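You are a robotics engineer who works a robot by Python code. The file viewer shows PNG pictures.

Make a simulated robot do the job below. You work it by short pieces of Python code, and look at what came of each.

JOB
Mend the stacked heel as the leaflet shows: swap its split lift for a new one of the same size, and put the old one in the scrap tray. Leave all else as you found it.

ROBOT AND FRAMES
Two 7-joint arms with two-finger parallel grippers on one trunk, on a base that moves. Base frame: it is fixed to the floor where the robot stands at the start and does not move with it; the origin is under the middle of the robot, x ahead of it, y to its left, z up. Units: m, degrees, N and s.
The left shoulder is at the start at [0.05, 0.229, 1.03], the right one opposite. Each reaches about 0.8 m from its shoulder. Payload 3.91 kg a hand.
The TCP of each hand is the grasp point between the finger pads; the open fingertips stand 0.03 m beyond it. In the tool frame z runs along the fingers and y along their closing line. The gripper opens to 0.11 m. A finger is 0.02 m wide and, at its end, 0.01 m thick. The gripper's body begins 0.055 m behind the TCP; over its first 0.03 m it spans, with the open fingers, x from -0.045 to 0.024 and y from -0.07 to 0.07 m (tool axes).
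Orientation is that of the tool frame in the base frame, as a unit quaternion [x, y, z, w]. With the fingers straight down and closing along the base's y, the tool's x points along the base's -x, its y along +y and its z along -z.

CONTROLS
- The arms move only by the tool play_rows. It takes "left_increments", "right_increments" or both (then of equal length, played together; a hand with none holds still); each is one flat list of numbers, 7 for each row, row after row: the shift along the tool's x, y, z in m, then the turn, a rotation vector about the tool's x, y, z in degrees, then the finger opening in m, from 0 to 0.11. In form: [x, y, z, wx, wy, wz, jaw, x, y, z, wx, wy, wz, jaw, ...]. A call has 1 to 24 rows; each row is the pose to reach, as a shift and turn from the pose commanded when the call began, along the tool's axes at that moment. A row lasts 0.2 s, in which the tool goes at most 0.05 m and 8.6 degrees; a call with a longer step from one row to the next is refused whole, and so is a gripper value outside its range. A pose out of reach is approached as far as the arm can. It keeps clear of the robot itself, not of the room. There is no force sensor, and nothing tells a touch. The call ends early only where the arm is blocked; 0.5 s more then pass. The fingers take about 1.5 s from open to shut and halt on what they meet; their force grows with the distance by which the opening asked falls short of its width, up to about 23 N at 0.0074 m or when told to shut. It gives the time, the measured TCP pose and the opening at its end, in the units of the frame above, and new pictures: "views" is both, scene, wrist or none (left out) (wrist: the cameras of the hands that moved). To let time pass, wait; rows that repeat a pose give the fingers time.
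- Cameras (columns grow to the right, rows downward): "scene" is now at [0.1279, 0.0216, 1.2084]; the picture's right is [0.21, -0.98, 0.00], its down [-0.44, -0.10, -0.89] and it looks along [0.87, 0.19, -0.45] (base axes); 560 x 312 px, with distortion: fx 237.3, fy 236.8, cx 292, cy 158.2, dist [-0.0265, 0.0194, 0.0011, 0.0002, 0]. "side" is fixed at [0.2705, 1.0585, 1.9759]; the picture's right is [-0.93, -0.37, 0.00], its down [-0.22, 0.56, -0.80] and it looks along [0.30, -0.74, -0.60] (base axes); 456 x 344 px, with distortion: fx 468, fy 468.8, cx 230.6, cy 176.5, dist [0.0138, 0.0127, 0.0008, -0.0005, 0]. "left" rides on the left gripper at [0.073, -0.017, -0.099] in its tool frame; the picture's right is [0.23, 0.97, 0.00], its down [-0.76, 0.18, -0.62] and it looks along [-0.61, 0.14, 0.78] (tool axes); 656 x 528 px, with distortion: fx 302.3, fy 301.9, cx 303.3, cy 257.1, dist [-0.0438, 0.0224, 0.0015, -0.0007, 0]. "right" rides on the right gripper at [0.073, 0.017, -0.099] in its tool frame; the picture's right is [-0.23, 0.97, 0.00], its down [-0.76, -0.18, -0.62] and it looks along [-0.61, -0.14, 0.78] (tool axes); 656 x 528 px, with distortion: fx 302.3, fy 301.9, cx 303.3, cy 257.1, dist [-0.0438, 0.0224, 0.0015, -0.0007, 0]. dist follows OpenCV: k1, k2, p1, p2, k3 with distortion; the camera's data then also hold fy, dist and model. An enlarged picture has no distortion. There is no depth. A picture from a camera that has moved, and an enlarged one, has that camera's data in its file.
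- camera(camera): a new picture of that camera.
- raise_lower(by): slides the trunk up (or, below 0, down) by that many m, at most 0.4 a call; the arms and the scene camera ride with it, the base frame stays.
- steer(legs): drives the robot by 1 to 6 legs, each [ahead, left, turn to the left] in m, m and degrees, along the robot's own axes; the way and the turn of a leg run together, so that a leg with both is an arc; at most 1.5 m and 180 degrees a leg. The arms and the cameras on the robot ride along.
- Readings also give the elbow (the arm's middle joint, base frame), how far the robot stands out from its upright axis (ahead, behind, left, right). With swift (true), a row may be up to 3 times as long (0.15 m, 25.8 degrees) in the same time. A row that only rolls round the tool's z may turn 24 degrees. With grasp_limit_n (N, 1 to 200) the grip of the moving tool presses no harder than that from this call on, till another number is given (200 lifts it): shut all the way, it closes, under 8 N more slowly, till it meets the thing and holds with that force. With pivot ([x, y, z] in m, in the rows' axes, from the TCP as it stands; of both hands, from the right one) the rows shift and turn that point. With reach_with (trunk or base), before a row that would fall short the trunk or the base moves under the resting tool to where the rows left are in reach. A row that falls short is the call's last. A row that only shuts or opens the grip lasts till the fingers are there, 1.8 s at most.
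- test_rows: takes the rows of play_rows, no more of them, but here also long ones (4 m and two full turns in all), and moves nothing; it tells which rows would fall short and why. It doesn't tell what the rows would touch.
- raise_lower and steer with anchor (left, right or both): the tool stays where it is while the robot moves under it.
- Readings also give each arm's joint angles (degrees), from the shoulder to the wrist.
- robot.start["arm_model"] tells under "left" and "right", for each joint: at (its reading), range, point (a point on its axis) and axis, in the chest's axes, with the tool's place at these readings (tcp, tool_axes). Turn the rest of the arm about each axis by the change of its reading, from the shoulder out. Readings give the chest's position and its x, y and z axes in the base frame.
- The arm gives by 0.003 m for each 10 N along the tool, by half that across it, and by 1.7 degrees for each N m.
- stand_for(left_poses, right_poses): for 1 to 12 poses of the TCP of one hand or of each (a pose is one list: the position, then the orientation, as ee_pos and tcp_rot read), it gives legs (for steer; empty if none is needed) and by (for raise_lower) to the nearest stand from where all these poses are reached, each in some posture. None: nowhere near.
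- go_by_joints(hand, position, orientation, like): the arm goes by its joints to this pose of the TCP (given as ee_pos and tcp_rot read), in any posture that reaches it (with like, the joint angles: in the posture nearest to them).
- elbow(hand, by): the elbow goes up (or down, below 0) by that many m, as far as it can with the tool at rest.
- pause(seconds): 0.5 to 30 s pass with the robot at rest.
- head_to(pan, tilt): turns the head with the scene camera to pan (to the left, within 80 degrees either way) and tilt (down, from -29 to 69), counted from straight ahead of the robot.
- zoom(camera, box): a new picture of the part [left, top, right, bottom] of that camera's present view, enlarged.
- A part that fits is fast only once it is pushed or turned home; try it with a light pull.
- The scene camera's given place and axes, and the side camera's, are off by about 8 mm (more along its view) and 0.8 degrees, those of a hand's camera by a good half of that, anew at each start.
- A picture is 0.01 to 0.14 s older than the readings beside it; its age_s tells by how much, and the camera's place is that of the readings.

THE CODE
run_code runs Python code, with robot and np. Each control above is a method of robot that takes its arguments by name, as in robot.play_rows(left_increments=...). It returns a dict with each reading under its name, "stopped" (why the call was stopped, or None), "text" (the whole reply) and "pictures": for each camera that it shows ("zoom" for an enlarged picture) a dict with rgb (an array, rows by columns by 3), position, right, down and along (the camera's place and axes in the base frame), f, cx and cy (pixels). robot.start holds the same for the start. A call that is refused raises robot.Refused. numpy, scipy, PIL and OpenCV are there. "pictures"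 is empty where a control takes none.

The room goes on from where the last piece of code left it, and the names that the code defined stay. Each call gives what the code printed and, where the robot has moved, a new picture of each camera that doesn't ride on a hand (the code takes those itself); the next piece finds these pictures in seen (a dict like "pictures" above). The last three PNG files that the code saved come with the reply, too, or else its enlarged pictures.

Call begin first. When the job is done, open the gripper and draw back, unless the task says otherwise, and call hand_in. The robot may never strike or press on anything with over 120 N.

Request:
begin()

```text
The code runs in /workdir/runs/start0.
time_s: 0.0
left_ee_pos: [0.5016, 0.1436, 1.1968]
left_tcp_rot: [-0.001, 1.0, 0.001, 0.0]
left_opening: 0.1099
left_joint angles: [136.4, 11.5, -112.2, 43.7, -50.0, 115.2, -147.7]
left_elbow: [0.2675, 0.2729, 1.248]
right_ee_pos: [0.4081, -0.2847, 1.1916]
right_tcp_rot: [0.0, 1.0, 0.0, 0.001]
right_opening: 0.1097
right_joint angles: [-18.6, 145.7, 42.0, 76.2, -39.8, 107.6, -154.9]
right_elbow: [0.1468, -0.395, 1.2754]
trunk travel left (down, up): [-0.25, 0.253]
robot x, y, heading: [-0.0002, -0.001, -0.1]
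stands out: [0.548, 0.295, 0.344, 0.466]
chest position: [-0.0008, -0.0001, 1.0299]
chest axes: [[1.0, 0.0, 0.0], [0.0, 1.0, 0.0], [0.0, 0.0, 1.0]]
head pan, tilt: [12.4, 26.7]
at 0 s; pictures: scene, side
```

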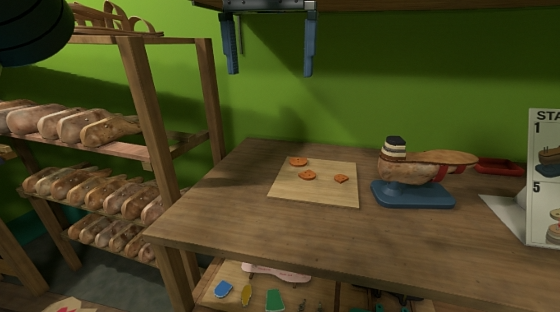

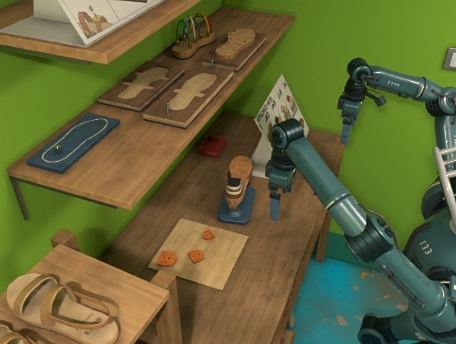

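```python
from PIL import Image
import json
def save(p, name, scale=1):
    im = Image.fromarray(np.asarray(p['rgb']).astype(np.uint8))
    if scale!=1: im = im.resize((int(im.width*scale), int(im.height*scale)), Image.LANCZOS)
    im.save(name)
print({k:v for k,v in robot.start.items() if k not in('pictures','text')})
r = robot.head_to(pan=-20, tilt=28)
p = r['pictures']['scene']
print({k:v for k,v in p.items() if k!='rgb'})
save(p,'a.png',2)
```

```text
{'stopped': None, 'time_s': 0.0, 'left_ee_pos': [0.5016, 0.1436, 1.1968], 'left_tcp_rot': [-0.001, 1.0, 0.001, 0.0], 'left_opening': 0.1099, 'left_joint angles': [136.4, 11.5, -112.2, 43.7, -50.0, 115.2, -147.7], 'left_elbow': [0.2675, 0.2729, 1.248], 'right_ee_pos': [0.4081, -0.2847, 1.1916], 'right_tcp_rot': [0.0, 1.0, 0.0, 0.001], 'right_opening': 0.1097, 'right_joint angles': [-18.6, 145.7, 42.0, 76.2, -39.8, 107.6, -154.9], 'right_elbow': [0.1468, -0.395, 1.2754], 'trunk travel left (down, up)': [-0.25, 0.253], 'robot x, y, heading': [-0.0002, -0.001, -0.1], 'stands out': [0.548, 0.295, 0.344, 0.466], 'chest position': [-0.0008, -0.0001, 1.0299], 'chest axes': [[1.0, 0.0, 0.0], [0.0, 1.0, 0.0], [0.0, 0.0, 1.0]], 'head pan, tilt': [12.4, 26.7], 'arm_model': {'left': {'at': [136.36, 11.5, -112.2, 43.65, -49.97, 115.16, -147.66], 'range': [[-66.0, 170.0], [-23.0, 147.0], [-147.0, 147.0], [2.0, 144.0], [-164.0, 164.0], [-115.0, 115.0], [-172.0, 172.0]], 'point': [[0.05, 0.1646, 0.0], [0.05, 0.229, 0.0], [0.1129, 0.2475, 0.066], [0.2677, 0.2726, 0.2173], [0.3447, 0.2422, 0.2698], [0.501, 0.1439, 0.3565], [0.501, 0.1438, 0.3015]], 'axis': [[0.0, -1.0, 0.0], [-0.7237, 0.0, 0.6901], [-0.6762, -0.1993, -0.7092], [0.6181, 0.3703, -0.6934], [-0.7659, 0.4821, -0.4253], [0.533, 0.8461, -0.0007], [0.0002, 0.0007, 1.0]], 'slides':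 [False, False, False, False, False, False, False], 'tcp': [0.5009, 0.1438, 0.1665], 'tool_axes': [[-1.0, -0.0023, 0.0002], [-0.0023, 1.0, -0.0007], [-0.0002, -0.0007, -1.0]]}, 'right': {'at': [-18.63, 145.72, 42.05, 76.25, -39.83, 107.64, -154.94], 'range': [[-66.0, 170.0], [-23.0, 147.0], [-147.0, 147.0], [2.0, 144.0], [-164.0, 164.0], [-115.0, 115.0], [-172.0, 172.0]], 'point': [[0.05, -0.1646, 0.0], [0.05, -0.229, 0.0], [0.0745, -0.2814, 0.0728], [0.1483, -0.3925, 0.2451], [0.2324, -0.3674, 0.2889], [0.4085, -0.285, 0.3507], [0.4085, -0.2851, 0.2957]], 'axis': [[0.0, -1.0, 0.0], [-0.9476, 0.0, 0.3194], [0.2639, -0.5633, 0.783], [-0.501, 0.6136, 0.6103], [0.8633, 0.4036, 0.303], [-0.4235, 0.9059, -0.0001], [0.0, -0.0001, -1.0]], 'slides': [False, False, False, False, False, False, False], 'tcp': [0.4085, -0.2851, 0.1607], 'tool_axes': [[-1.0, 0.0, 0.0], [0.0, 1.0, -0.0001], [0.0, -0.0001, -1.0]]}}}
{'position': array([ 0.1236, -0.0343,  1.206 ]), 'right': array([-0.341 , -0.9401,  0.    ]), 'down': array([-0.4425,  0.1605, -0.8823]), 'along': array([ 0.8294, -0.3009, -0.4707]), 'f': 237.3, 'cx': 292.0, 'cy': 158.2, 'fy': 236.8, 'dist': array([-0.0265,  0.0194,  0.0011,  0.0002,  0.    ]), 'model': 'radial', 'age_s': 0.05}
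at 1 s; pictures: scene, side, a.png
```

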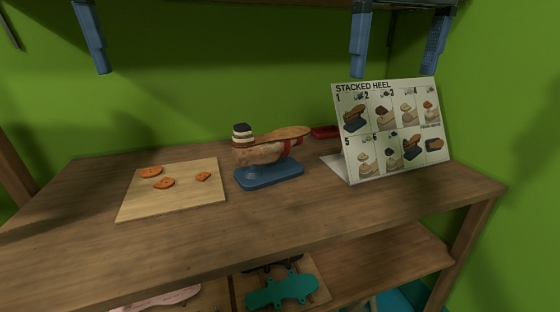

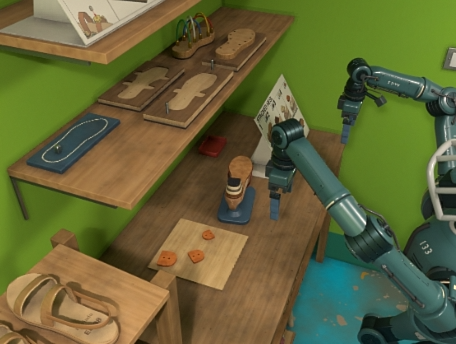

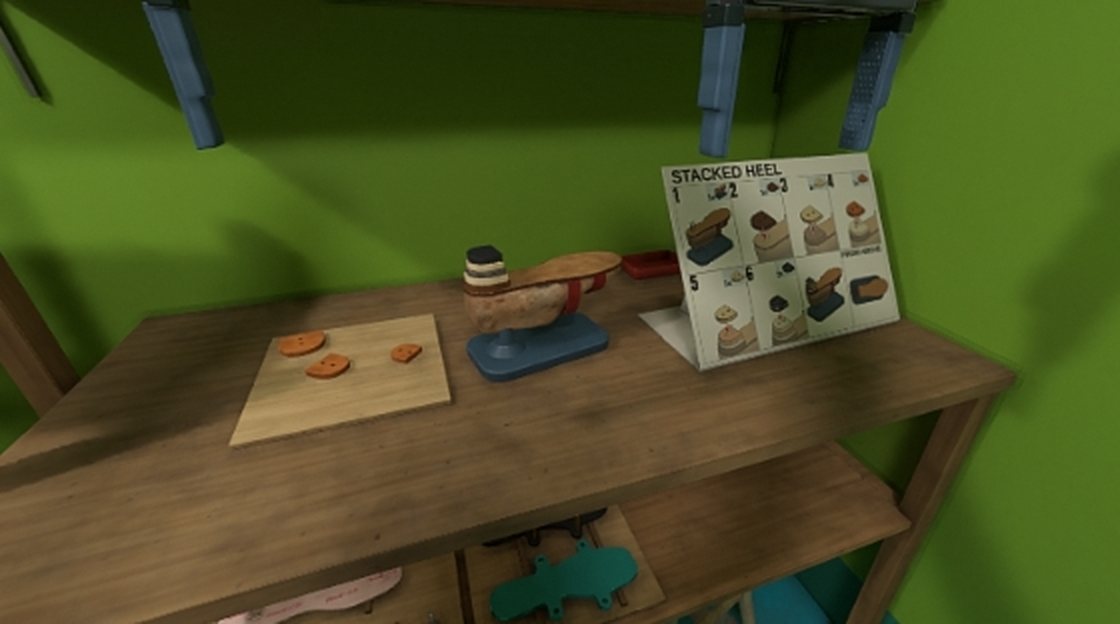

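```python
r = robot.zoom(camera='scene', box=[325,70,460,190]); p=r['pictures']['zoom']; print(p['rgb'].shape, {k:v for k,v in p.items() if k!='rgb'}); save(p,'a.png',2)
r = robot.zoom(camera='scene', box=[215,110,325,200]); save(r['pictures']['zoom'],'b.png',2)
r = robot.zoom(camera='scene', box=[115,145,235,225]); save(r['pictures']['zoom'],'c.png',2)
```

```text
(312, 560, 3) {'position': array([ 0.1236, -0.0343,  1.206 ]), 'right': array([-0.341 , -0.9401,  0.    ]), 'down': array([-0.4425,  0.1605, -0.8823]), 'along': array([ 0.8294, -0.3009, -0.4707]), 'f': 609.6, 'cx': 19.7, 'cy': 229.5, 'age_s': 0.05}
at 1 s; pictures: a.png, b.png, c.png
```

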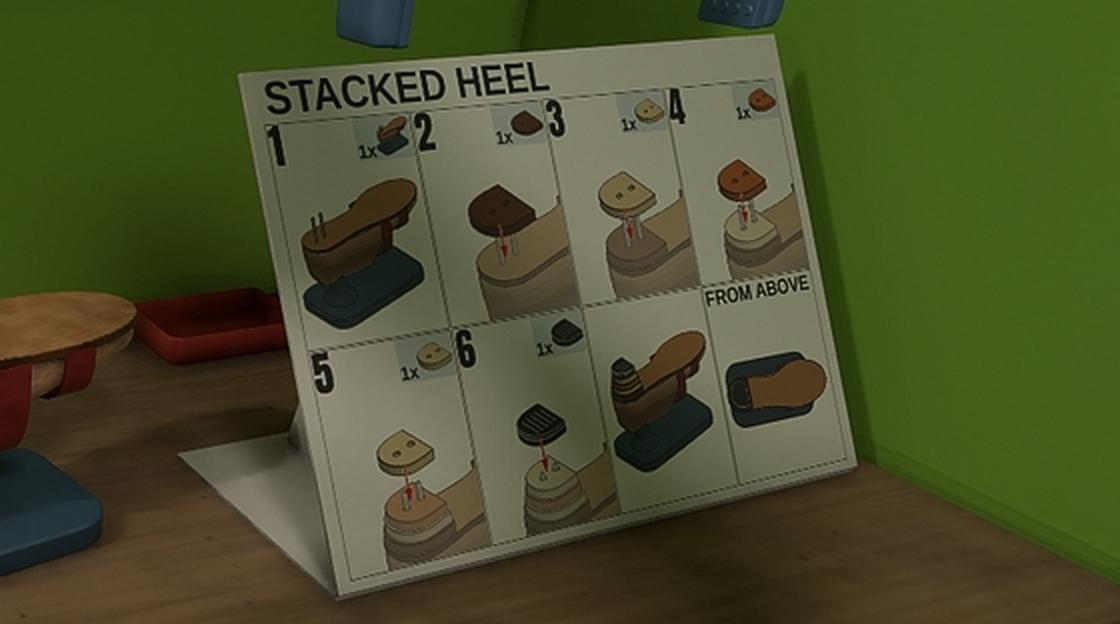

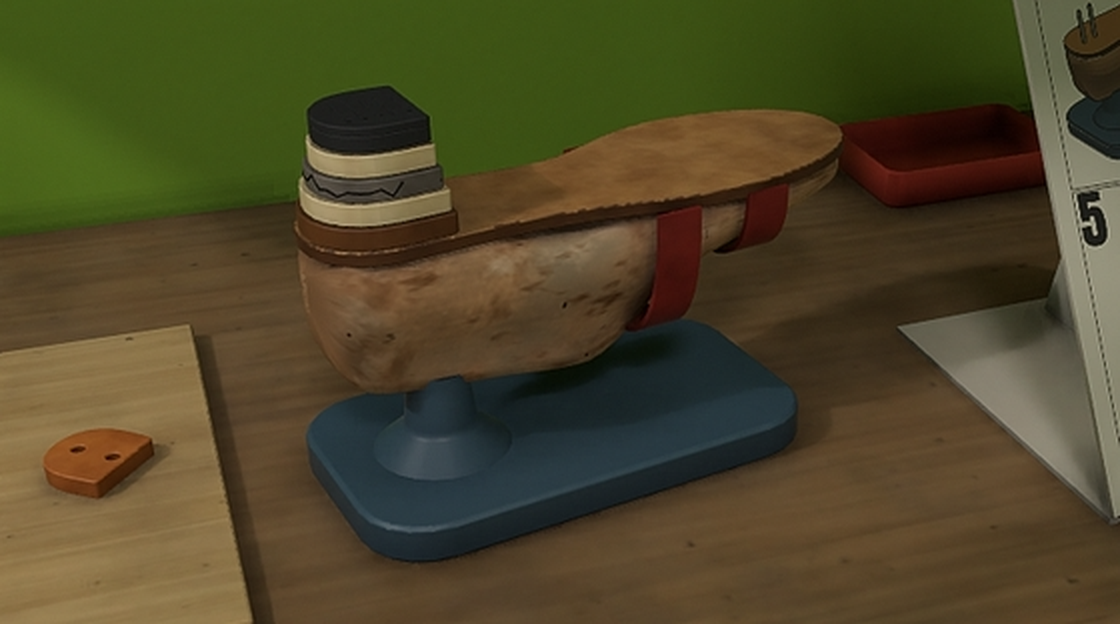

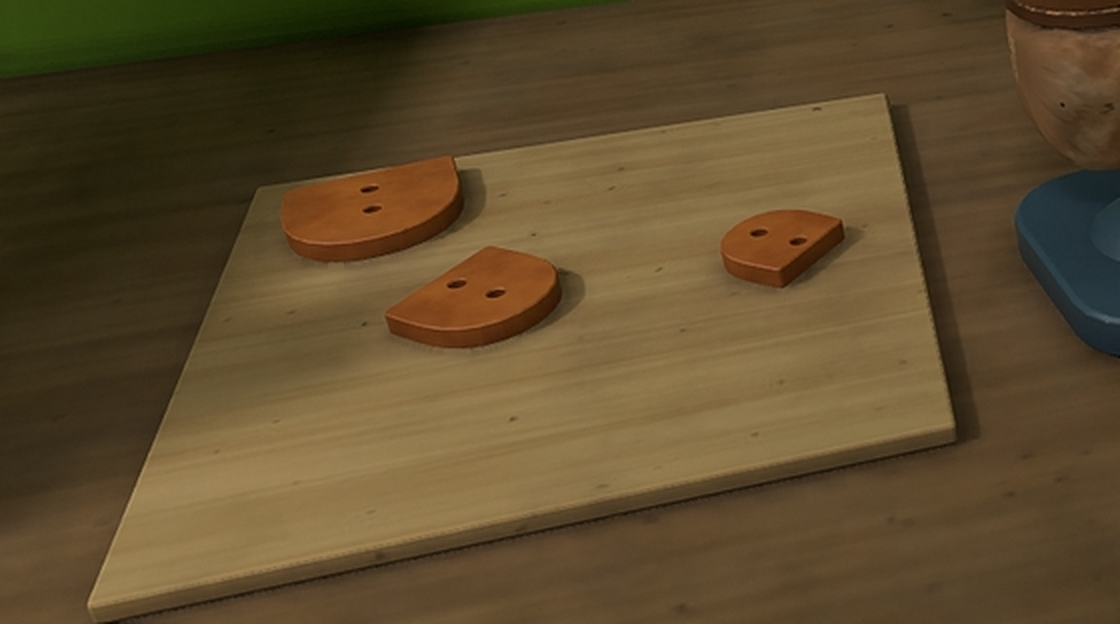

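```python
r = robot.zoom(camera='scene', box=[335,82,445,135]); save(r['pictures']['zoom'],'a.png',2)
r = robot.zoom(camera='scene', box=[345,125,455,185]); save(r['pictures']['zoom'],'b.png',2)
l = robot.camera(camera='left')['pictures']['left']; rr = robot.camera(camera='right')['pictures']['right']
Image.fromarray(np.hstack([l['rgb'],rr['rgb']])).save('c.png')
for p in (l,rr): print({k:v for k,v in p.items() if k!='rgb'})
```

```text
{'position': array([0.4289, 0.127 , 1.2949]), 'right': array([-2.304e-01,  9.731e-01, -7.000e-04]), 'down': array([0.7607, 0.1806, 0.6234]), 'along': array([ 0.6068,  0.1431, -0.7819]), 'f': 302.3, 'cx': 303.3, 'cy': 257.1, 'fy': 301.9, 'dist': array([-0.0438,  0.0224,  0.0015, -0.0007,  0.    ]), 'model': 'radial', 'age_s': 0.044}
{'position': array([ 0.3366, -0.2673,  1.2897]), 'right': array([ 2.285e-01,  9.735e-01, -3.000e-04]), 'down': array([ 0.7613, -0.1786,  0.6235]), 'along': array([ 0.6068, -0.1427, -0.7819]), 'f': 302.3, 'cx': 303.3, 'cy': 257.1, 'fy': 301.9, 'dist': array([-0.0438,  0.0224,  0.0015, -0.0007,  0.    ]), 'model': 'radial', 'age_s': 0.047}
at 1 s; pictures: a.png, b.png, c.png
```

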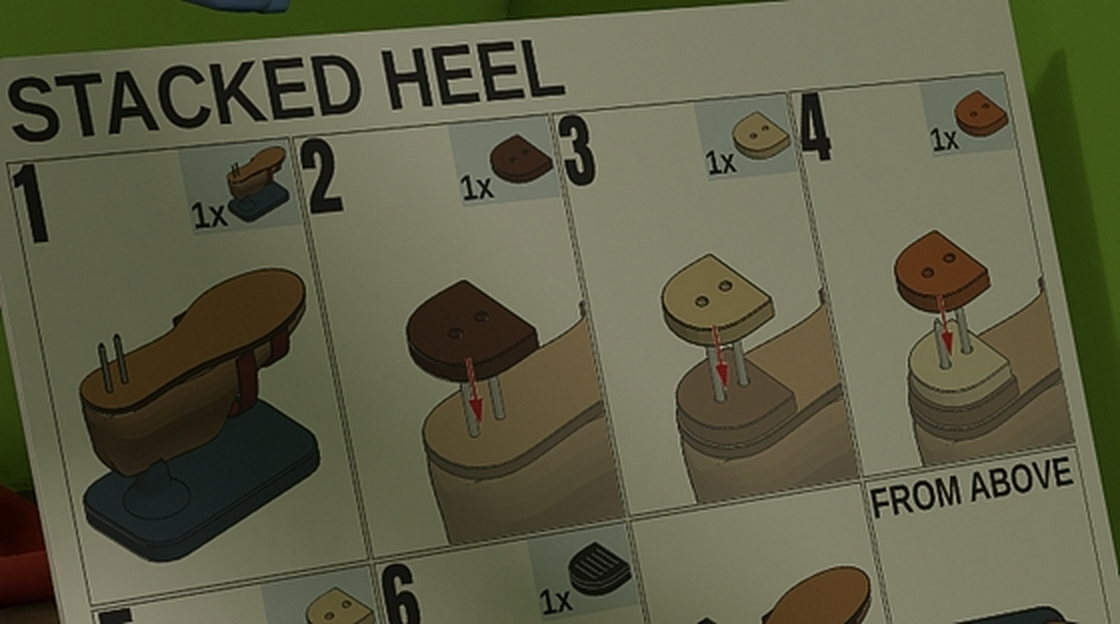

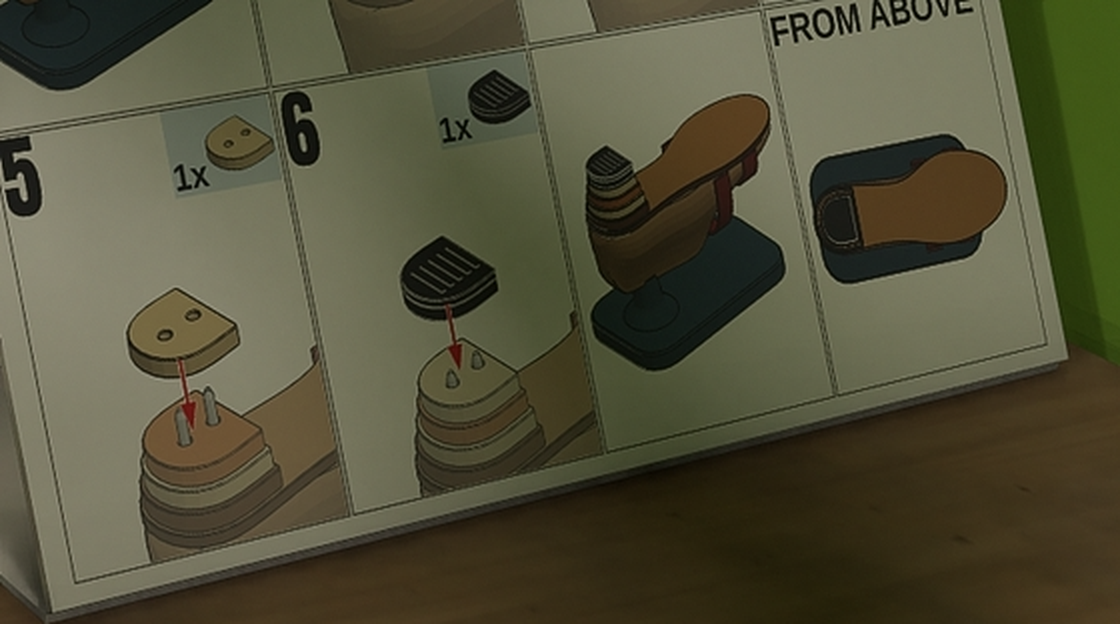

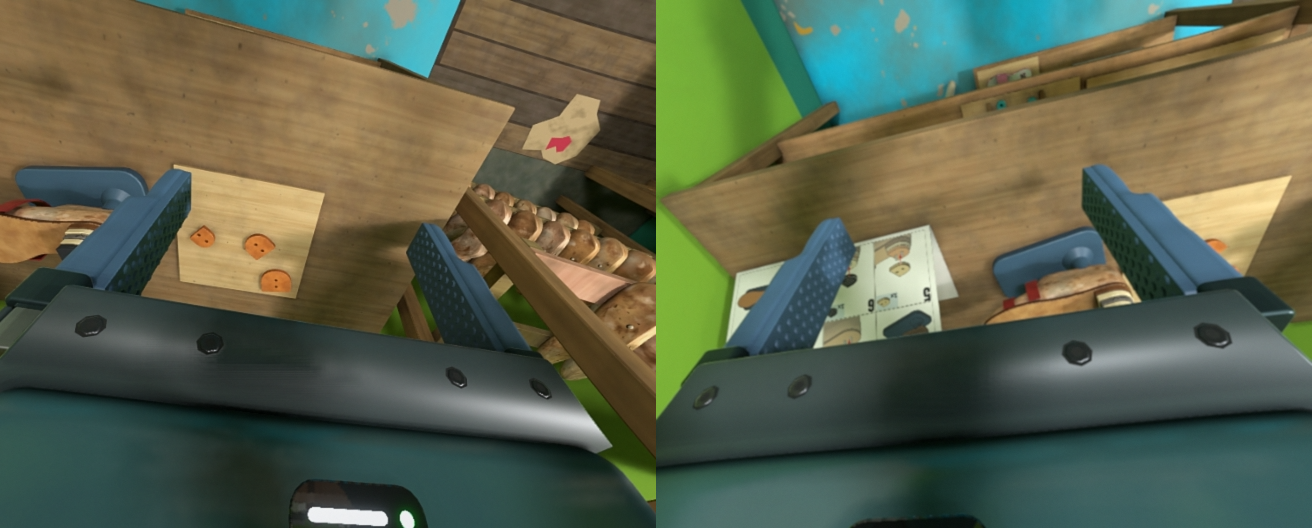

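```python
import cv2
from scipy.spatial.transform import Rotation as Rot
from scipy.optimize import least_squares
def Kd(p):
    K=np.array([[p['f'],0,p['cx']],[0,p.get('fy',p['f']),p['cy']],[0,0,1.]])
    return K, np.array(p.get('dist',np.zeros(5)),float)
def camR(p):
    M=np.array([p['right'],p['down'],p['along']],float).T
    U,S,V=np.linalg.svd(M); return U@V
def ray(p,uv):
    K,d=Kd(p)
    n=cv2.undistortPoints(np.array([[uv]],float),K,d)[0,0]
    v=camR(p)@np.array([n[0],n[1],1.]); return np.array(p['position'],float), v/np.linalg.norm(v)
def onz(p,uv,z):
    o,v=ray(p,uv); return o+v*(z-o[2])/v[2]
def proj(p,X):
    K,d=Kd(p); X=np.atleast_2d(np.array(X,float))
    c=(X-np.array(p['position']))@camR(p)
    return cv2.projectPoints(c,np.zeros(3),np.zeros(3),K,d)[0][:,0]
def tri(*obs):
    A=np.zeros((3,3));b=np.zeros(3);rs=[ray(p,uv) for p,uv in obs]
    for o,v in rs:
        M=np.eye(3)-np.outer(v,v);A+=M;b+=M@o
    X=np.linalg.solve(A,b)
    return X,[round(float(np.linalg.norm(np.cross(X-o,v))),4) for o,v in rs]
np.set_printoptions(precision=4,suppress=True)
sc=robot.camera(camera='scene')['pictures']['scene']; sd=robot.camera(camera='side')['pictures']['side']
sc0=robot.start['pictures']['scene']
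print('small',tri((sc,(203,176)),(l,(203,236)),(sd,(208,234))))
print('mid',tri((sc,(164,182)),(l,(260,245)),(sd,(196,256))))
print('big',tri((sc,(151,171)),(l,(276,281)),(sd,(167,258))))
print('heel',tri((sc,(242,126)),(sd,(233,181))))
print('tray',tri((sc0,(497,163)),(sd,(212,145))))
print('board corner',tri((sc,(225,201)),(l,(174,165)),(sd,(248,236))))
print('table corner',tri((sc0,(143,233)),(l,(514,107))))
save(sd,'a.png',2.5)
r=robot.head_to(pan=0,tilt=0); s2=r['pictures']['scene']; save(s2,'b.png',2)
```

```text
small (array([0.7764, 0.0112, 0.8384]), [0.0101, 0.0086, 0.0132])
mid (array([0.771 , 0.1172, 0.8413]), [0.0078, 0.0078, 0.0095])
big (array([0.8537, 0.1617, 0.8414]), [0.0093, 0.0083, 0.0107])
heel (array([ 0.7362, -0.1187,  0.9913]), [0.0097, 0.0097])
tray (array([ 1.0034, -0.5336,  0.825 ]), [0.0072, 0.0072])
board corner (array([ 0.6497, -0.0397,  0.8286]), [0.012, 0.0087, 0.0134])
table corner (array([0.4544, 0.4529, 0.8074]), [0.004, 0.004])
at 3 s; pictures: scene, side, a.png, b.png
```

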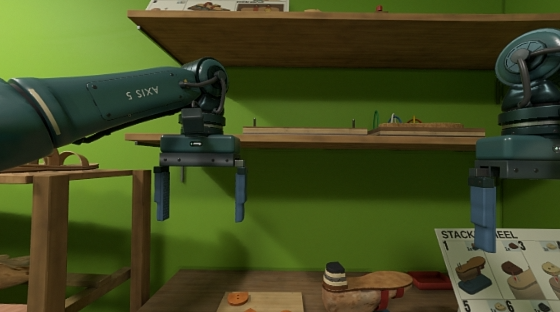

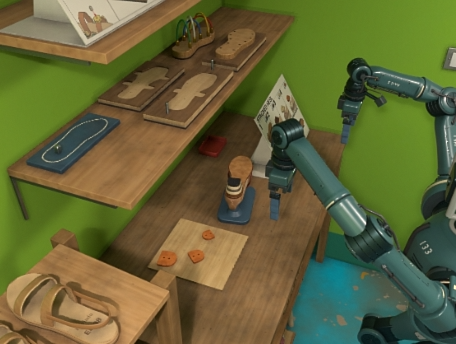

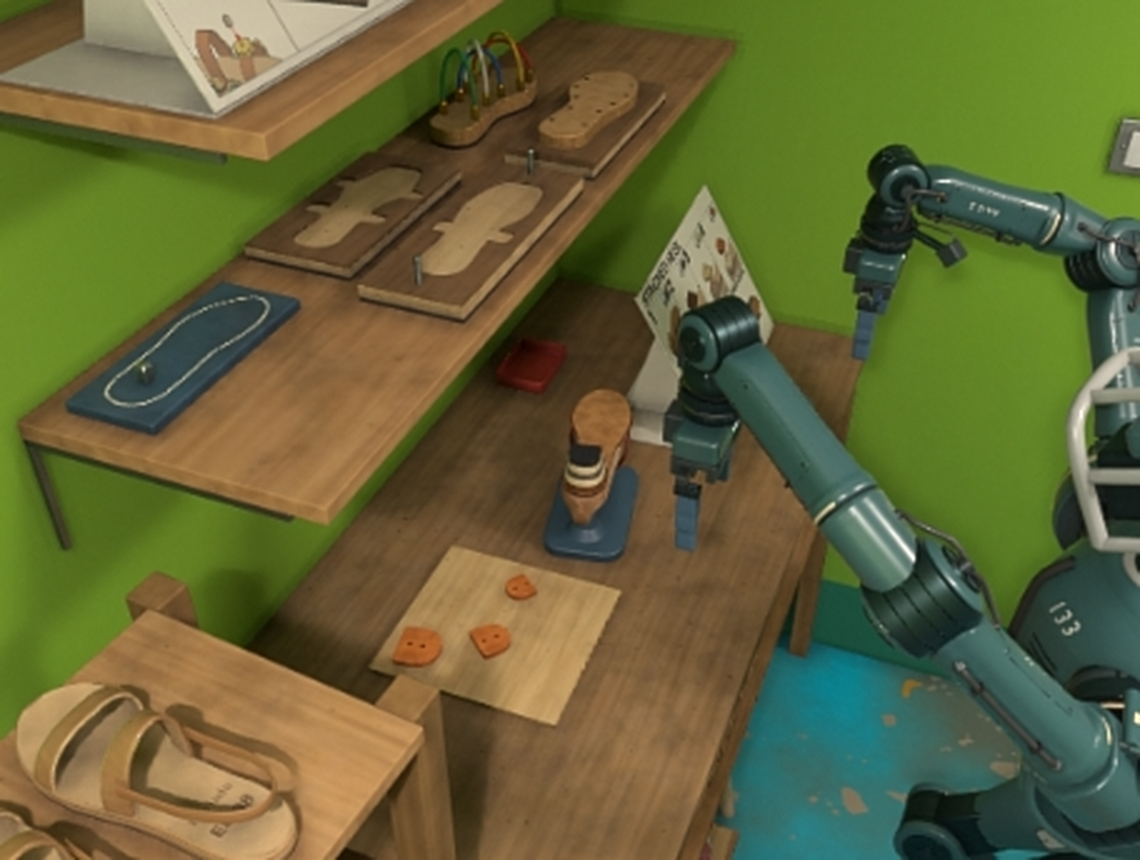

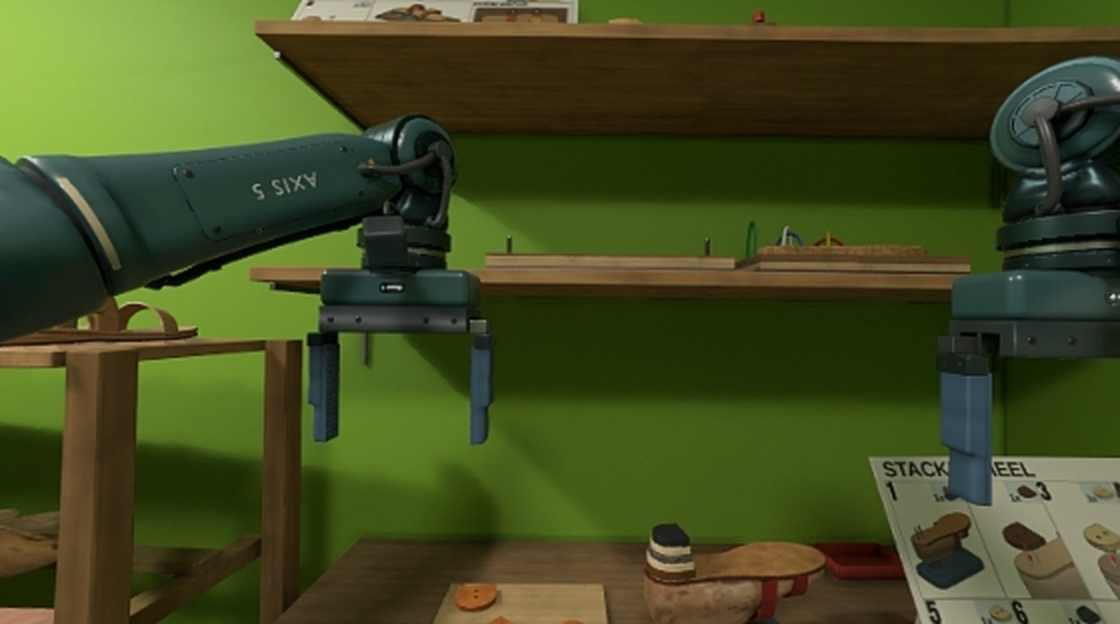

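```python
print('shelf corner top',tri((s2,(125.5,134)),(sd,(329/2.5,506/2.5))))
print('shelf corner bot',tri((s2,(125.5,140)),(sd,(329/2.5,523/2.5))))
print('shelf2 corner top',tri((s2,(127.5,10)),(sd,(265/2.5,134/2.5))))
print('leaflet TL',tri((s2,(435,228.5)),(sd,(636/2.5,299/2.5))),tri((sc,(331,83)),(sd,(636/2.5,299/2.5))))
print('leaflet TR',tri((sc,(434,77)),(sd,(705/2.5,186/2.5))))
print('tray',tri((s2,(432,278)),(sd,(212,145))))
for n,uv in dict(tbl_back=(73,159),lf_foot=(320,157),lf_bl=(351,185),lf_br=(451,160),tbl_fr=(508,187)).items(): print(n,onz(sc,uv,0.82))
print('sd tray', [onz(sd,np.array(uv)/2.5,0.84) for uv in [(499,377),(543,387),(566,345),(522,337)]])
```

```text
shelf corner top (array([0.7493, 0.4327, 1.3262]), [0.0073, 0.0073])
shelf corner bot (array([0.7507, 0.4345, 1.3095]), [0.0062, 0.0062])
shelf2 corner top (array([0.7533, 0.4336, 1.6574]), [0.0066, 0.0066])
leaflet TL (array([ 0.7618, -0.3912,  1.0779]), [0.0124, 0.0124]) (array([ 0.7623, -0.3939,  1.0806]), [0.0086, 0.0086])
leaflet TR (array([ 0.7904, -0.8359,  1.0706]), [0.0089, 0.0089])
tray (array([ 0.9988, -0.5233,  0.8254]), [0.0129, 0.0129])
tbl_back [1.059 0.435 0.82 ]
lf_foot [ 0.7788 -0.3759  0.82  ]
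lf_bl [ 0.5933 -0.3839  0.82  ]
lf_br [ 0.6059 -0.7905  0.82  ]
tbl_fr [ 0.4327 -0.798   0.82  ]
sd tray [array([ 1.0289, -0.4626,  0.84  ]), array([ 0.9457, -0.4629,  0.84  ]), array([ 0.9603, -0.6022,  0.84  ]), array([ 1.0453, -0.5973,  0.84  ])]
at 3 s; pictures: none, as the robot has not moved
```

```python
r=robot.head_to(pan=0,tilt=69); s3=r['pictures']['scene']; save(s3,'a.png',2)
def Rtool(yaw=0,pitch=0):
    # yaw: turn about base z from default; pitch: fingers lean forward (+x before yaw)
    R0=np.diag([-1.,1,-1])
    return Rot.from_euler('z',yaw,degrees=True).as_matrix()@Rot.from_euler('y',-pitch,degrees=True).as_matrix()@R0
def q(R): return Rot.from_matrix(R).as_quat().tolist()
def P(pos,R): return list(map(float,pos))+q(R)
def sf(**k):
    r=robot.stand_for(**k); return r['text']
print(sf(left_poses=[P([0.74,-0.12,1.0],Rtool()),P([0.74,-0.12,1.05],Rtool())]))
print(sf(right_poses=[P([0.74,-0.12,1.0],Rtool()),P([0.74,-0.12,1.05],Rtool())]))
print(sf(left_poses=[P([0.77,0.117,0.86],Rtool())]))
print(sf(left_poses=[P([1.0,-0.53,0.88],Rtool(-45,45))]))
print(sf(right_poses=[P([1.0,-0.53,0.88],Rtool(-45,45))]))
```

```text
legs: [[0.15, -0.15, 0.0], [0.0, 0.0, -30.0]]
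by: 0.1
legs: [[0.15, 0.0, 0.0], [0.0, 0.0, 30.0]]
by: 0.0
legs: [[0.15, 0.0, 0.0], [0.0, 0.0, -30.0]]
by: 0.0
legs: [[0.225, -0.525, 0.0], [0.0, 0.0, -90.0]]
by: 0.0
legs: [[0.225, -0.525, 0.0], [0.0, 0.0, 90.0]]
by: 0.0
at 5 s; pictures: scene, side, a.png
```

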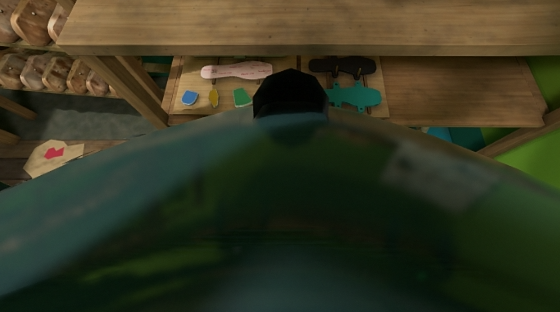

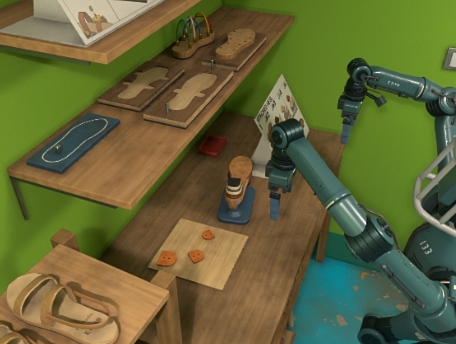

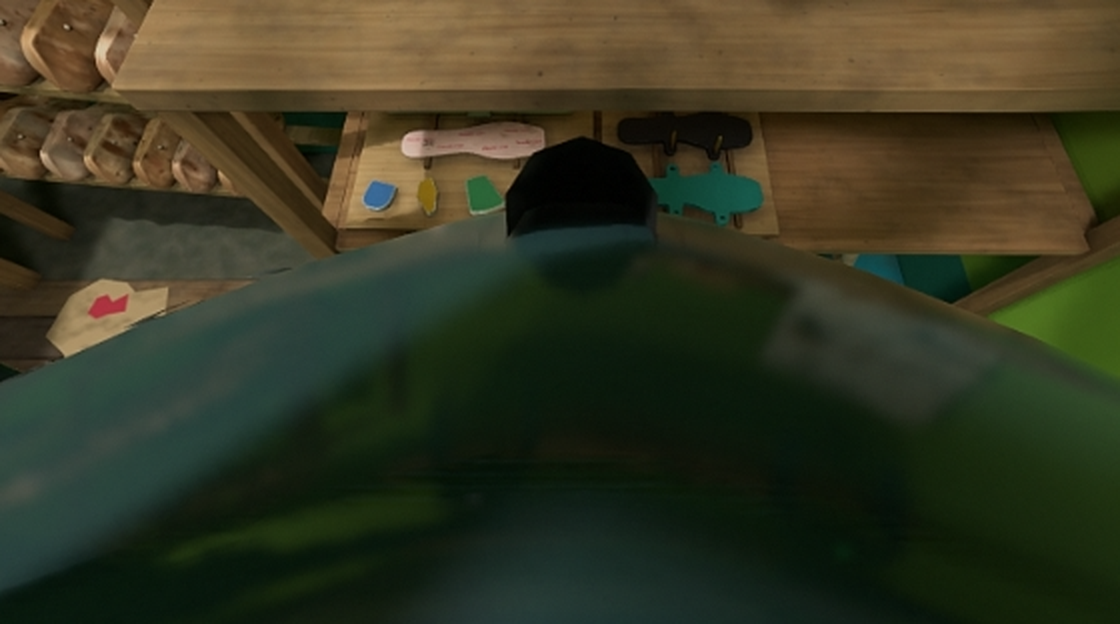

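```python
AM=robot.start['arm_model']
def fk(hand,qd,full=False):
    m=AM[hand]; T=np.eye(4); pts=[]
    for i in range(7):
        a=np.array(m['axis'][i],float);a/=np.linalg.norm(a);p=np.array(m['point'][i],float)
        pts.append(T[:3,:3]@p+T[:3,3])
        R=Rot.from_rotvec(a*np.radians(qd[i]-m['at'][i])).as_matrix()
        Ti=np.eye(4);Ti[:3,:3]=R;Ti[:3,3]=p-R@p;T=T@Ti
    pos=T[:3,:3]@np.array(m['tcp'])+T[:3,3]; R=T[:3,:3]@np.array(m['tool_axes']).T
    return (pos,R,np.array(pts)) if full else (pos,R)
for h in('left','right'):
    pts=np.array(AM[h]['point']);print(h,np.linalg.norm(pts[3]-pts[1]),np.linalg.norm(pts[5]-pts[3]))
for uv,z in [((358,330),0.12),((358,330),0.2),((368,315),0.2),((403,238),0.6),((403,238),0.7),((428,203),0.9)]:
    print(uv,z,onz(sd,uv,z))
print('lower shelf front', tri((s3,(168,125)),(l,(428,77))), onz(s3,(400,126),0.45), onz(s3,(400,126),0.35))
print('table edge',onz(s3,(300,44),0.82),onz(s3,(57,45),0.82),onz(s3,(550,44),0.82))
print('leg foot',onz(sd,(322,262),0.0), onz(l,(428,77),0))
r=robot.zoom(camera='side',box=[280,160,456,344]); save(r['pictures']['zoom'],'a.png',2)
```

```text
left 0.31066628397687446 0.3006147368310476
right 0.3105948325391136 0.3006853006051343
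(358, 330) 0.12 [ 0.2134 -0.3632  0.12  ]
(358, 330) 0.2 [ 0.2159 -0.3019  0.2   ]
(368, 315) 0.2 [ 0.1873 -0.3979  0.2   ]
(403, 238) 0.6 [ 0.1306 -0.5113  0.6   ]
(403, 238) 0.7 [ 0.1408 -0.3972  0.7   ]
(428, 203) 0.9 [ 0.0968 -0.3844  0.9   ]
lower shelf front (array([0.4681, 0.4266, 0.4629]), [0.0175, 0.0175]) [ 0.4743 -0.3609  0.45  ] [ 0.5297 -0.4127  0.35  ]
table edge [ 0.4399 -0.0147  0.82  ] [0.4378 0.4285 0.82  ] [ 0.4386 -0.4681  0.82  ]
leg foot [ 0.4734 -0.8257  0.    ] [0.4803 0.6205 0.    ]
at 5 s; pictures: a.png
```

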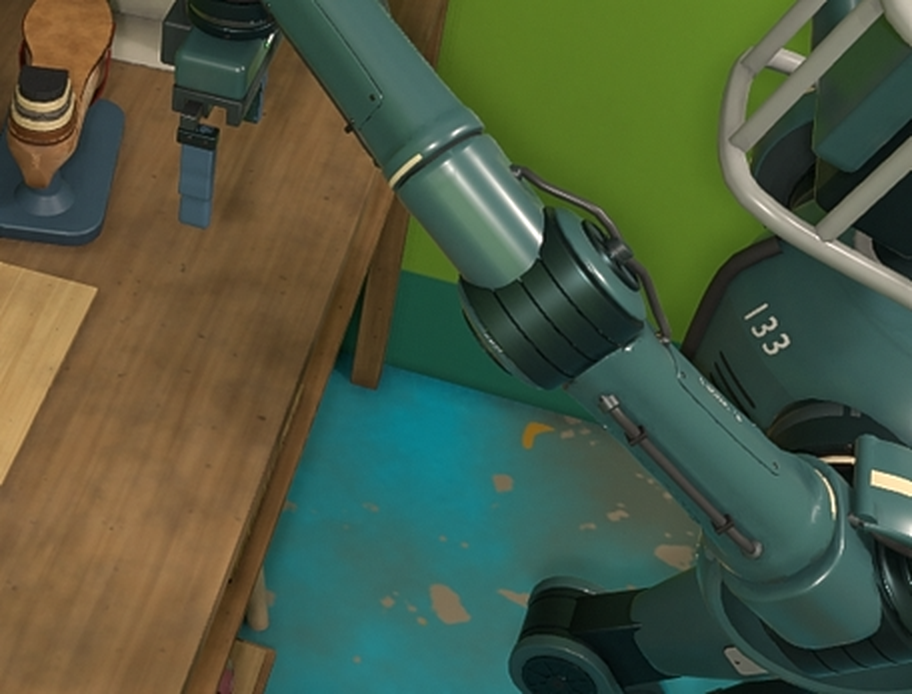

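```python
ST={}
def upd(r):
    for k,v in r.items():
        if k not in('pictures','text'): ST[k]=v
    return r
upd(robot.pause(seconds=0.5))
def pose(h): return np.array(ST[h+'_ee_pos'],float), Rot.from_quat(ST[h+'_tcp_rot']).as_matrix()
JAW={'left':0.11,'right':0.11}
CMD={}
def sync(h=None):
    for k in ([h] if h else ['left','right']): CMD[k]=pose(k)
sync()
def mkrows(h,pos,R,jaw,step,astep,hold=0):
    p0,R0=CMD[h]
    d=R0.T@(np.array(pos)-p0); w=Rot.from_matrix(R0.T@R).as_rotvec(degrees=True)
    n=max(1,int(np.ceil(max(np.linalg.norm(d)/step,np.linalg.norm(w)/astep)-1e-9)))
    return d,w,n
def status(h):
    p,R=pose(h); pc,Rc=CMD[h]
    return f"{h} t={ST['time_s']:.1f} pos={p} err_mm={np.round((p-pc)*1000,1)} rot_err={np.round(Rot.from_matrix(R@Rc.T).as_rotvec(degrees=True),2)} open={ST[h+'_opening']} q={ST[h+'_joint angles']} elbow={ST[h+'_elbow']} chest={ST['chest position']}"
def move(h,pos=None,R=None,jaw=None,step=0.02,astep=6,hold=0,quiet=False,**kw):
    pos=CMD[h][0].copy() if pos is None else np.array(pos,float); R=CMD[h][1] if R is None else R
    if jaw is not None: JAW[h]=jaw
    while True:
        d,w,n=mkrows(h,pos,R,jaw,step,astep)
        m=min(n,24-hold); rows=[]
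        for i in range(1,m+1): rows+=list(d*i/n)+list(w*i/n)+[JAW[h]]
        if m==n: rows+=rows[-7:]*hold
        r=upd(robot.play_rows(**{h+'_increments':[float(x) for x in rows]},**kw))
        p0,R0=CMD[h]; CMD[h]=(p0+R0@d*m/n, R0@Rot.from_rotvec(w*m/n,degrees=True).as_matrix())
        if r['stopped']:
            print('STOPPED',r['stopped'],status(h)); print(r['text'][:600]); sync(h); raise RuntimeError('stopped')
        if m==n: break
    if not quiet: print(status(h))
    return r
def rel(h,d,**k): return move(h,CMD[h][0]+np.array(d,float),**k)
def test(h,pos,R):
    p0,R0=CMD[h]; d=R0.T@(np.array(pos)-p0); w=Rot.from_matrix(R0.T@R).as_rotvec(degrees=True)
    n=8; rows=[]
    for i in range(1,n+1): rows+=list(d*i/n)+list(w*i/n)+[JAW[h]]
    return robot.test_rows(**{h+'_increments':[float(x) for x in rows]})['text']
def cam(c): return robot.camera(camera=c)['pictures'][c]
def zoom(c,box): return robot.zoom(camera=c,box=[int(round(b)) for b in box])['pictures']['zoom']
print(test('left',[0.45,0.10,1.15],Rtool(-90)))
print(test('left',[0.45,0.10,1.15],Rtool(90)))
```

```text
left hand would fall short: row 4, 5, 6, 7, 8 (row 4: joint 6, 7 at its end (1 is at the shoulder); short by 0.003 m and 6.0 degrees; another posture of the arm reaches the last pose; with reach_with the robot looks for a place from which the rows are in reach)
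every row is in reach
at 5 s; pictures: scene, side
```

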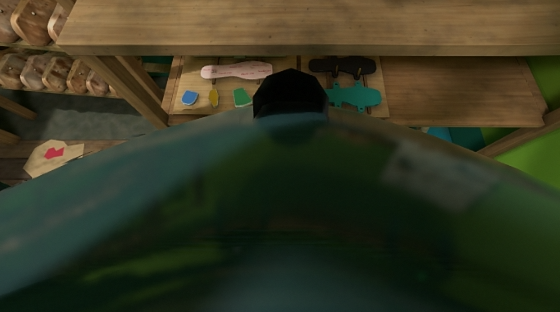

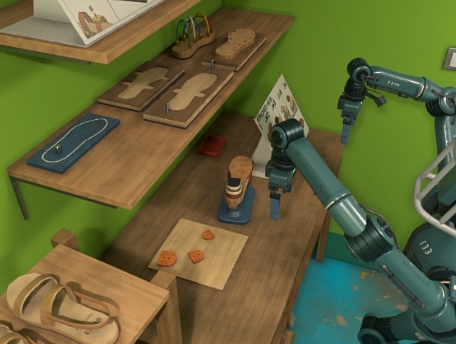

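```python
move('left',[0.46,0.12,1.10],Rtool(80),astep=8)
l1=cam('left')
move('left',[0.46,0.12,1.10],Rtool(165),astep=8)
l2=cam('left')
Image.fromarray(np.hstack([l1['rgb'],l2['rgb']])).save('a.png')
```

```text
left t=7.5 pos=[0.4575 0.1195 1.0985] err_mm=[-2.5 -0.5 -1.5] rot_err=[-0.18 -0.15  0.02] open=0.1099 q=[144.6, 19.5, -126.0, 79.5, -38.9, 90.9, -56.4] elbow=[0.2346, 0.3157, 1.2668] chest=[-0.0001, -0.0, 1.03]
left t=10.1 pos=[0.4599 0.1195 1.1008] err_mm=[-0.1 -0.5  0.8] rot_err=[-0.14 -0.21  0.07] open=0.1099 q=[143.8, 19.8, -124.6, 78.8, -40.0, 92.1, 29.1] elbow=[0.2331, 0.3201, 1.2619] chest=[0.0008, -0.001, 1.0301]
at 10 s; pictures: scene, side, a.png
```

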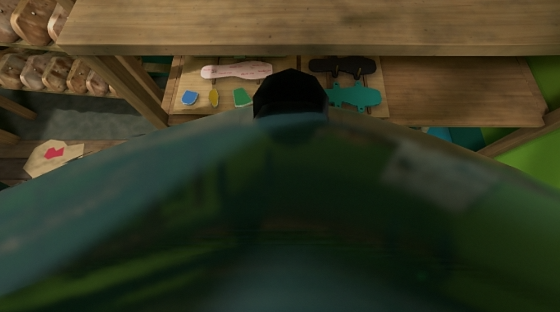

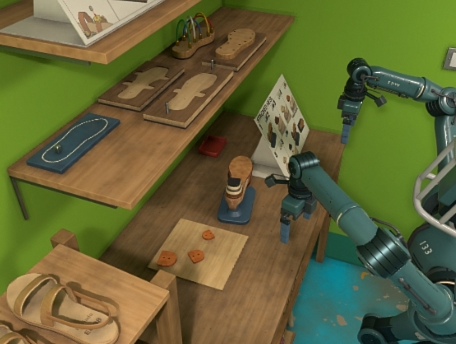

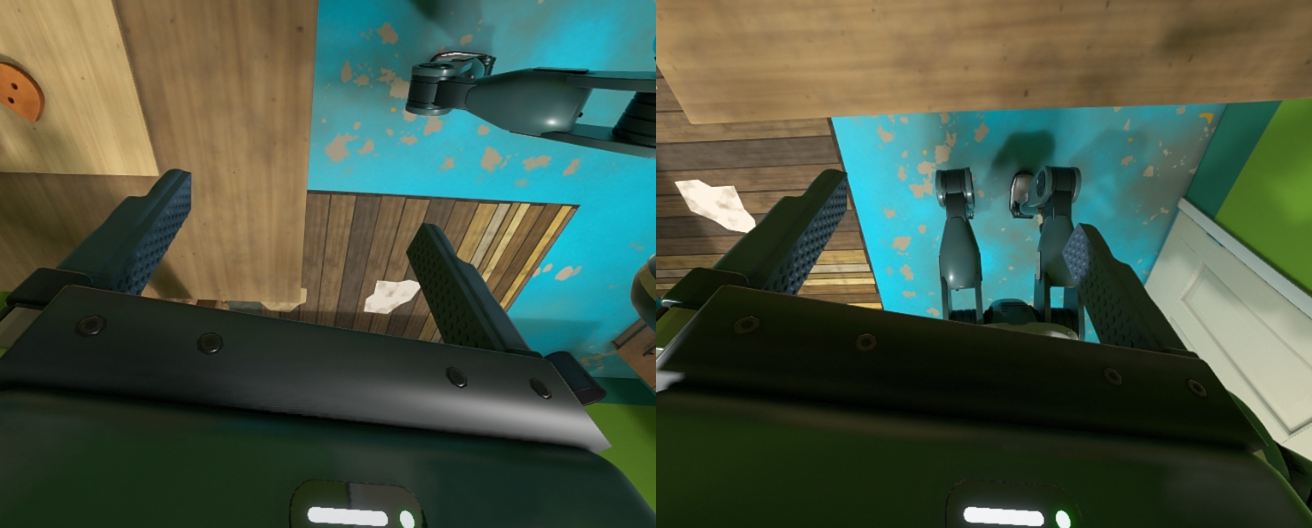

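```python
print('left knee',tri((l1,(409,90)),(l2,(298,170))))
print('right knee',tri((sd,(362,328)),(l2,(402,170))), tri((sd,(362,328)),(l2,(298,170))))
print('table edge',[onz(l2,uv,0.82) for uv in [(176,117),(600,101),(38,123)]],[onz(l1,uv,0.82) for uv in [(318,5),(308,190),(302,288)]])
print('tbl corner',tri((l2,(36,123)),(l,(514,107))))
print(ST)
```

```text
left knee (array([0.2318, 0.1432, 0.4632]), [0.0047, 0.0047])
right knee (array([ 0.2125, -0.137 ,  0.4305]), [0.0032, 0.0032]) (array([0.2733, 0.1102, 0.7025]), [0.0603, 0.0603])
table edge [array([0.4515, 0.2706, 0.82  ]), array([ 0.455, -0.221,  0.82 ]), array([0.4514, 0.4381, 0.82  ])] [array([0.4494, 0.0283, 0.82  ]), array([0.4468, 0.2252, 0.82  ]), array([0.4454, 0.41  , 0.82  ])]
tbl corner (array([0.4511, 0.45  , 0.8132]), [0.0032, 0.0032])
{'stopped': None, 'time_s': 10.1, 'left_ee_pos': [0.4599, 0.1195, 1.1008], 'left_tcp_rot': [0.992, -0.13, 0.002, 0.001], 'left_opening': 0.1099, 'left_joint angles': [143.8, 19.8, -124.6, 78.8, -40.0, 92.1, 29.1], 'left_elbow': [0.2331, 0.3201, 1.2619], 'right_ee_pos': [0.408, -0.2847, 1.1916], 'right_tcp_rot': [0.0, 1.0, 0.0, 0.001], 'right_opening': 0.1097, 'right_joint angles': [-18.6, 145.8, 42.1, 76.2, -39.8, 107.7, -155.0], 'right_elbow': [0.1489, -0.3947, 1.2756], 'trunk travel left (down, up)': [-0.25, 0.253], 'robot x, y, heading': [-0.0002, -0.001, -0.1], 'stands out': [0.56, 0.295, 0.393, 0.466], 'chest position': [0.0008, -0.001, 1.0301], 'chest axes': [[1.0, 0.0, 0.0001], [0.0, 1.0, 0.0001], [-0.0001, -0.0001, 1.0]], 'head pan, tilt': [0.0, 68.8], "left joints allow a turn about the tool's z of": [210.0, -150.0]}
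at 10 s; pictures: none, as the robot has not moved
```

```python
upd(robot.raise_lower(by=0.10)); sync()
l3=cam('left')
move('left',[0.36,0.20,1.17],Rtool(80),astep=8)
l4=cam('left')
Image.fromarray(np.hstack([l3['rgb'],l4['rgb']])).save('a.png')
print(ST['stands out'])
```

```text
left t=14.5 pos=[0.3597 0.1987 1.1709] err_mm=[-0.3 -1.3  0.9] rot_err=[-0.38  0.28  0.02] open=0.1099 q=[141.6, 47.2, -108.8, 108.7, -51.1, 98.7, -41.2] elbow=[0.1963, 0.4439, 1.3043] chest=[0.0, 0.0009, 1.1308]
[0.454, 0.295, 0.511, 0.466]
at 14 s; pictures: scene, side, a.png
```

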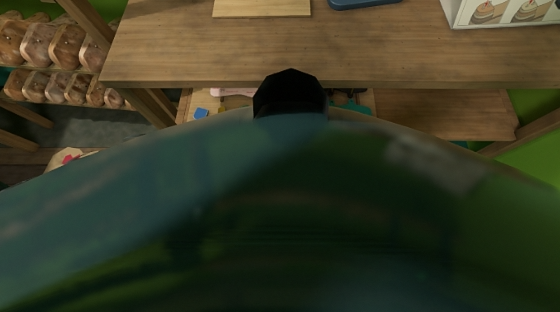

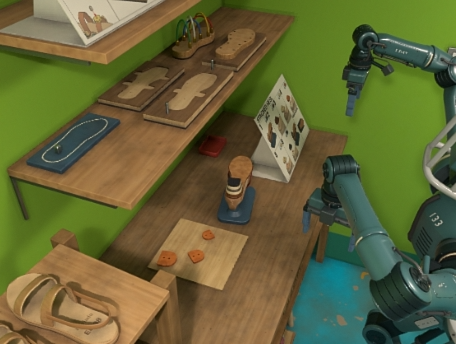

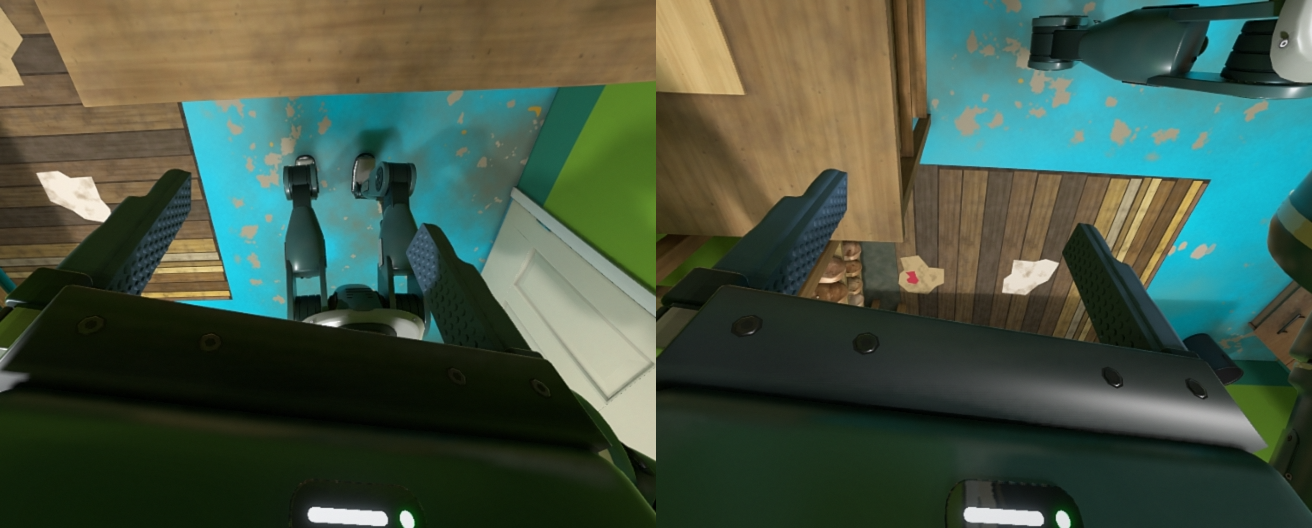

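```python
print('left knee',tri((l3,(300,167)),(l4,(1031-656,45))))
print('lower shelf corner',onz(l4,(928-656,117),0.45),onz(l4,(928-656,10),0.45))
print('table',onz(l4,(888-656,10),0.815),onz(l4,(897-656,240),0.815), tri((l4,(897-656,241)),(l3,(85,106)),(l,(514,107))))
print('wall',onz(l3,(558,90),0),onz(l3,(514,185),0))
move('left',[0.38,0.20,1.15],Rtool(0),astep=8)
print(test('right',[0.36,-0.22,1.15],Rtool(0)))
move('right',[0.36,-0.22,1.15],Rtool(0))
upd(robot.head_to(pan=0,tilt=35)); print(ST['stands out'])
```

```text
left knee (array([0.1993, 0.1449, 0.4559]), [0.0064, 0.0064])
lower shelf corner [0.4302 0.3186 0.45  ] [0.4288 0.1027 0.45  ]
table [0.4475 0.1147 0.815 ] [0.4595 0.4477 0.815 ] (array([0.453 , 0.4305, 0.8415]), [0.0011, 0.0036, 0.0036])
wall [ 0.3012 -0.862  -0.    ] [-0.0949 -0.8496  0.    ]
left t=17.0 pos=[0.379  0.1976 1.1514] err_mm=[-1.  -2.4  1.4] rot_err=[-0.11  0.11 -0.  ] open=0.1099 q=[128.9, 48.0, -97.8, 107.7, -58.5, 102.2, -118.7] elbow=[0.2246, 0.4499, 1.2668] chest=[-0.0004, -0.0001, 1.1297]
every row is in reach
right t=19.2 pos=[ 0.3602 -0.2191  1.1528] err_mm=[0.2 0.9 2.8] rot_err=[ 0.   -0.11  0.  ] open=0.1097 q=[-21.8, 135.9, 47.0, 111.8, -45.5, 87.5, -131.7] elbow=[0.149, -0.4334, 1.3421] chest=[0.0003, -0.001, 1.1296]
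[0.426, 0.295, 0.51, 0.507]
at 21 s; pictures: scene, side
```

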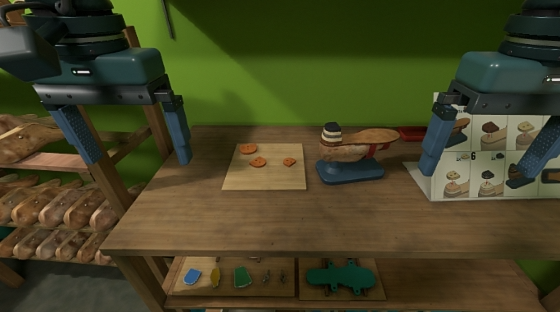

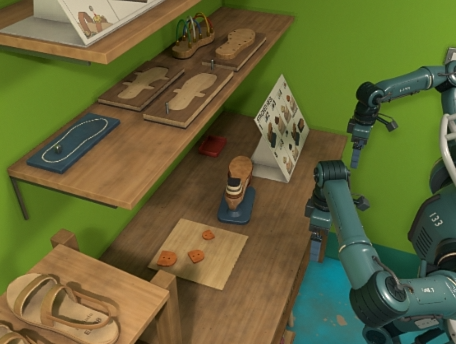

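```python
r=upd(robot.steer(legs=[[0,-0.14,0],[0.19,0,0]])); sync()
print(r['text'])
```

```text
time_s: 28.1
left_ee_pos: [0.5528, 0.0592, 1.1502]
left_tcp_rot: [-0.001, 1.0, -0.001, -0.002]
left_opening: 0.1099
left_joint angles: [128.9, 48.0, -97.9, 107.8, -58.5, 102.1, -118.4]
left_elbow: [0.3996, 0.3056, 1.2679]
right_ee_pos: [0.5331, -0.3588, 1.1536]
right_tcp_rot: [0.001, 1.0, 0.0, 0.001]
right_opening: 0.1097
right_joint angles: [-21.8, 136.0, 47.0, 111.7, -45.4, 87.5, -131.7]
right_elbow: [0.3211, -0.5719, 1.3412]
trunk travel left (down, up): [-0.35, 0.153]
robot x, y, heading: [0.1752, -0.1398, -0.1]
stands out: [0.426, 0.295, 0.51, 0.507]
chest position: [0.1723, -0.1392, 1.1296]
chest axes: [[1.0, -0.0017, 0.0], [0.0017, 1.0, 0.0], [0.0, 0.0, 1.0]]
head pan, tilt: [0.0, 35.1]
stopped in leg 2: the robot was blocked (the scanner: something stands in the base's way); the commanded pose is now the measured one
at 28 s; pictures: scene, side
```

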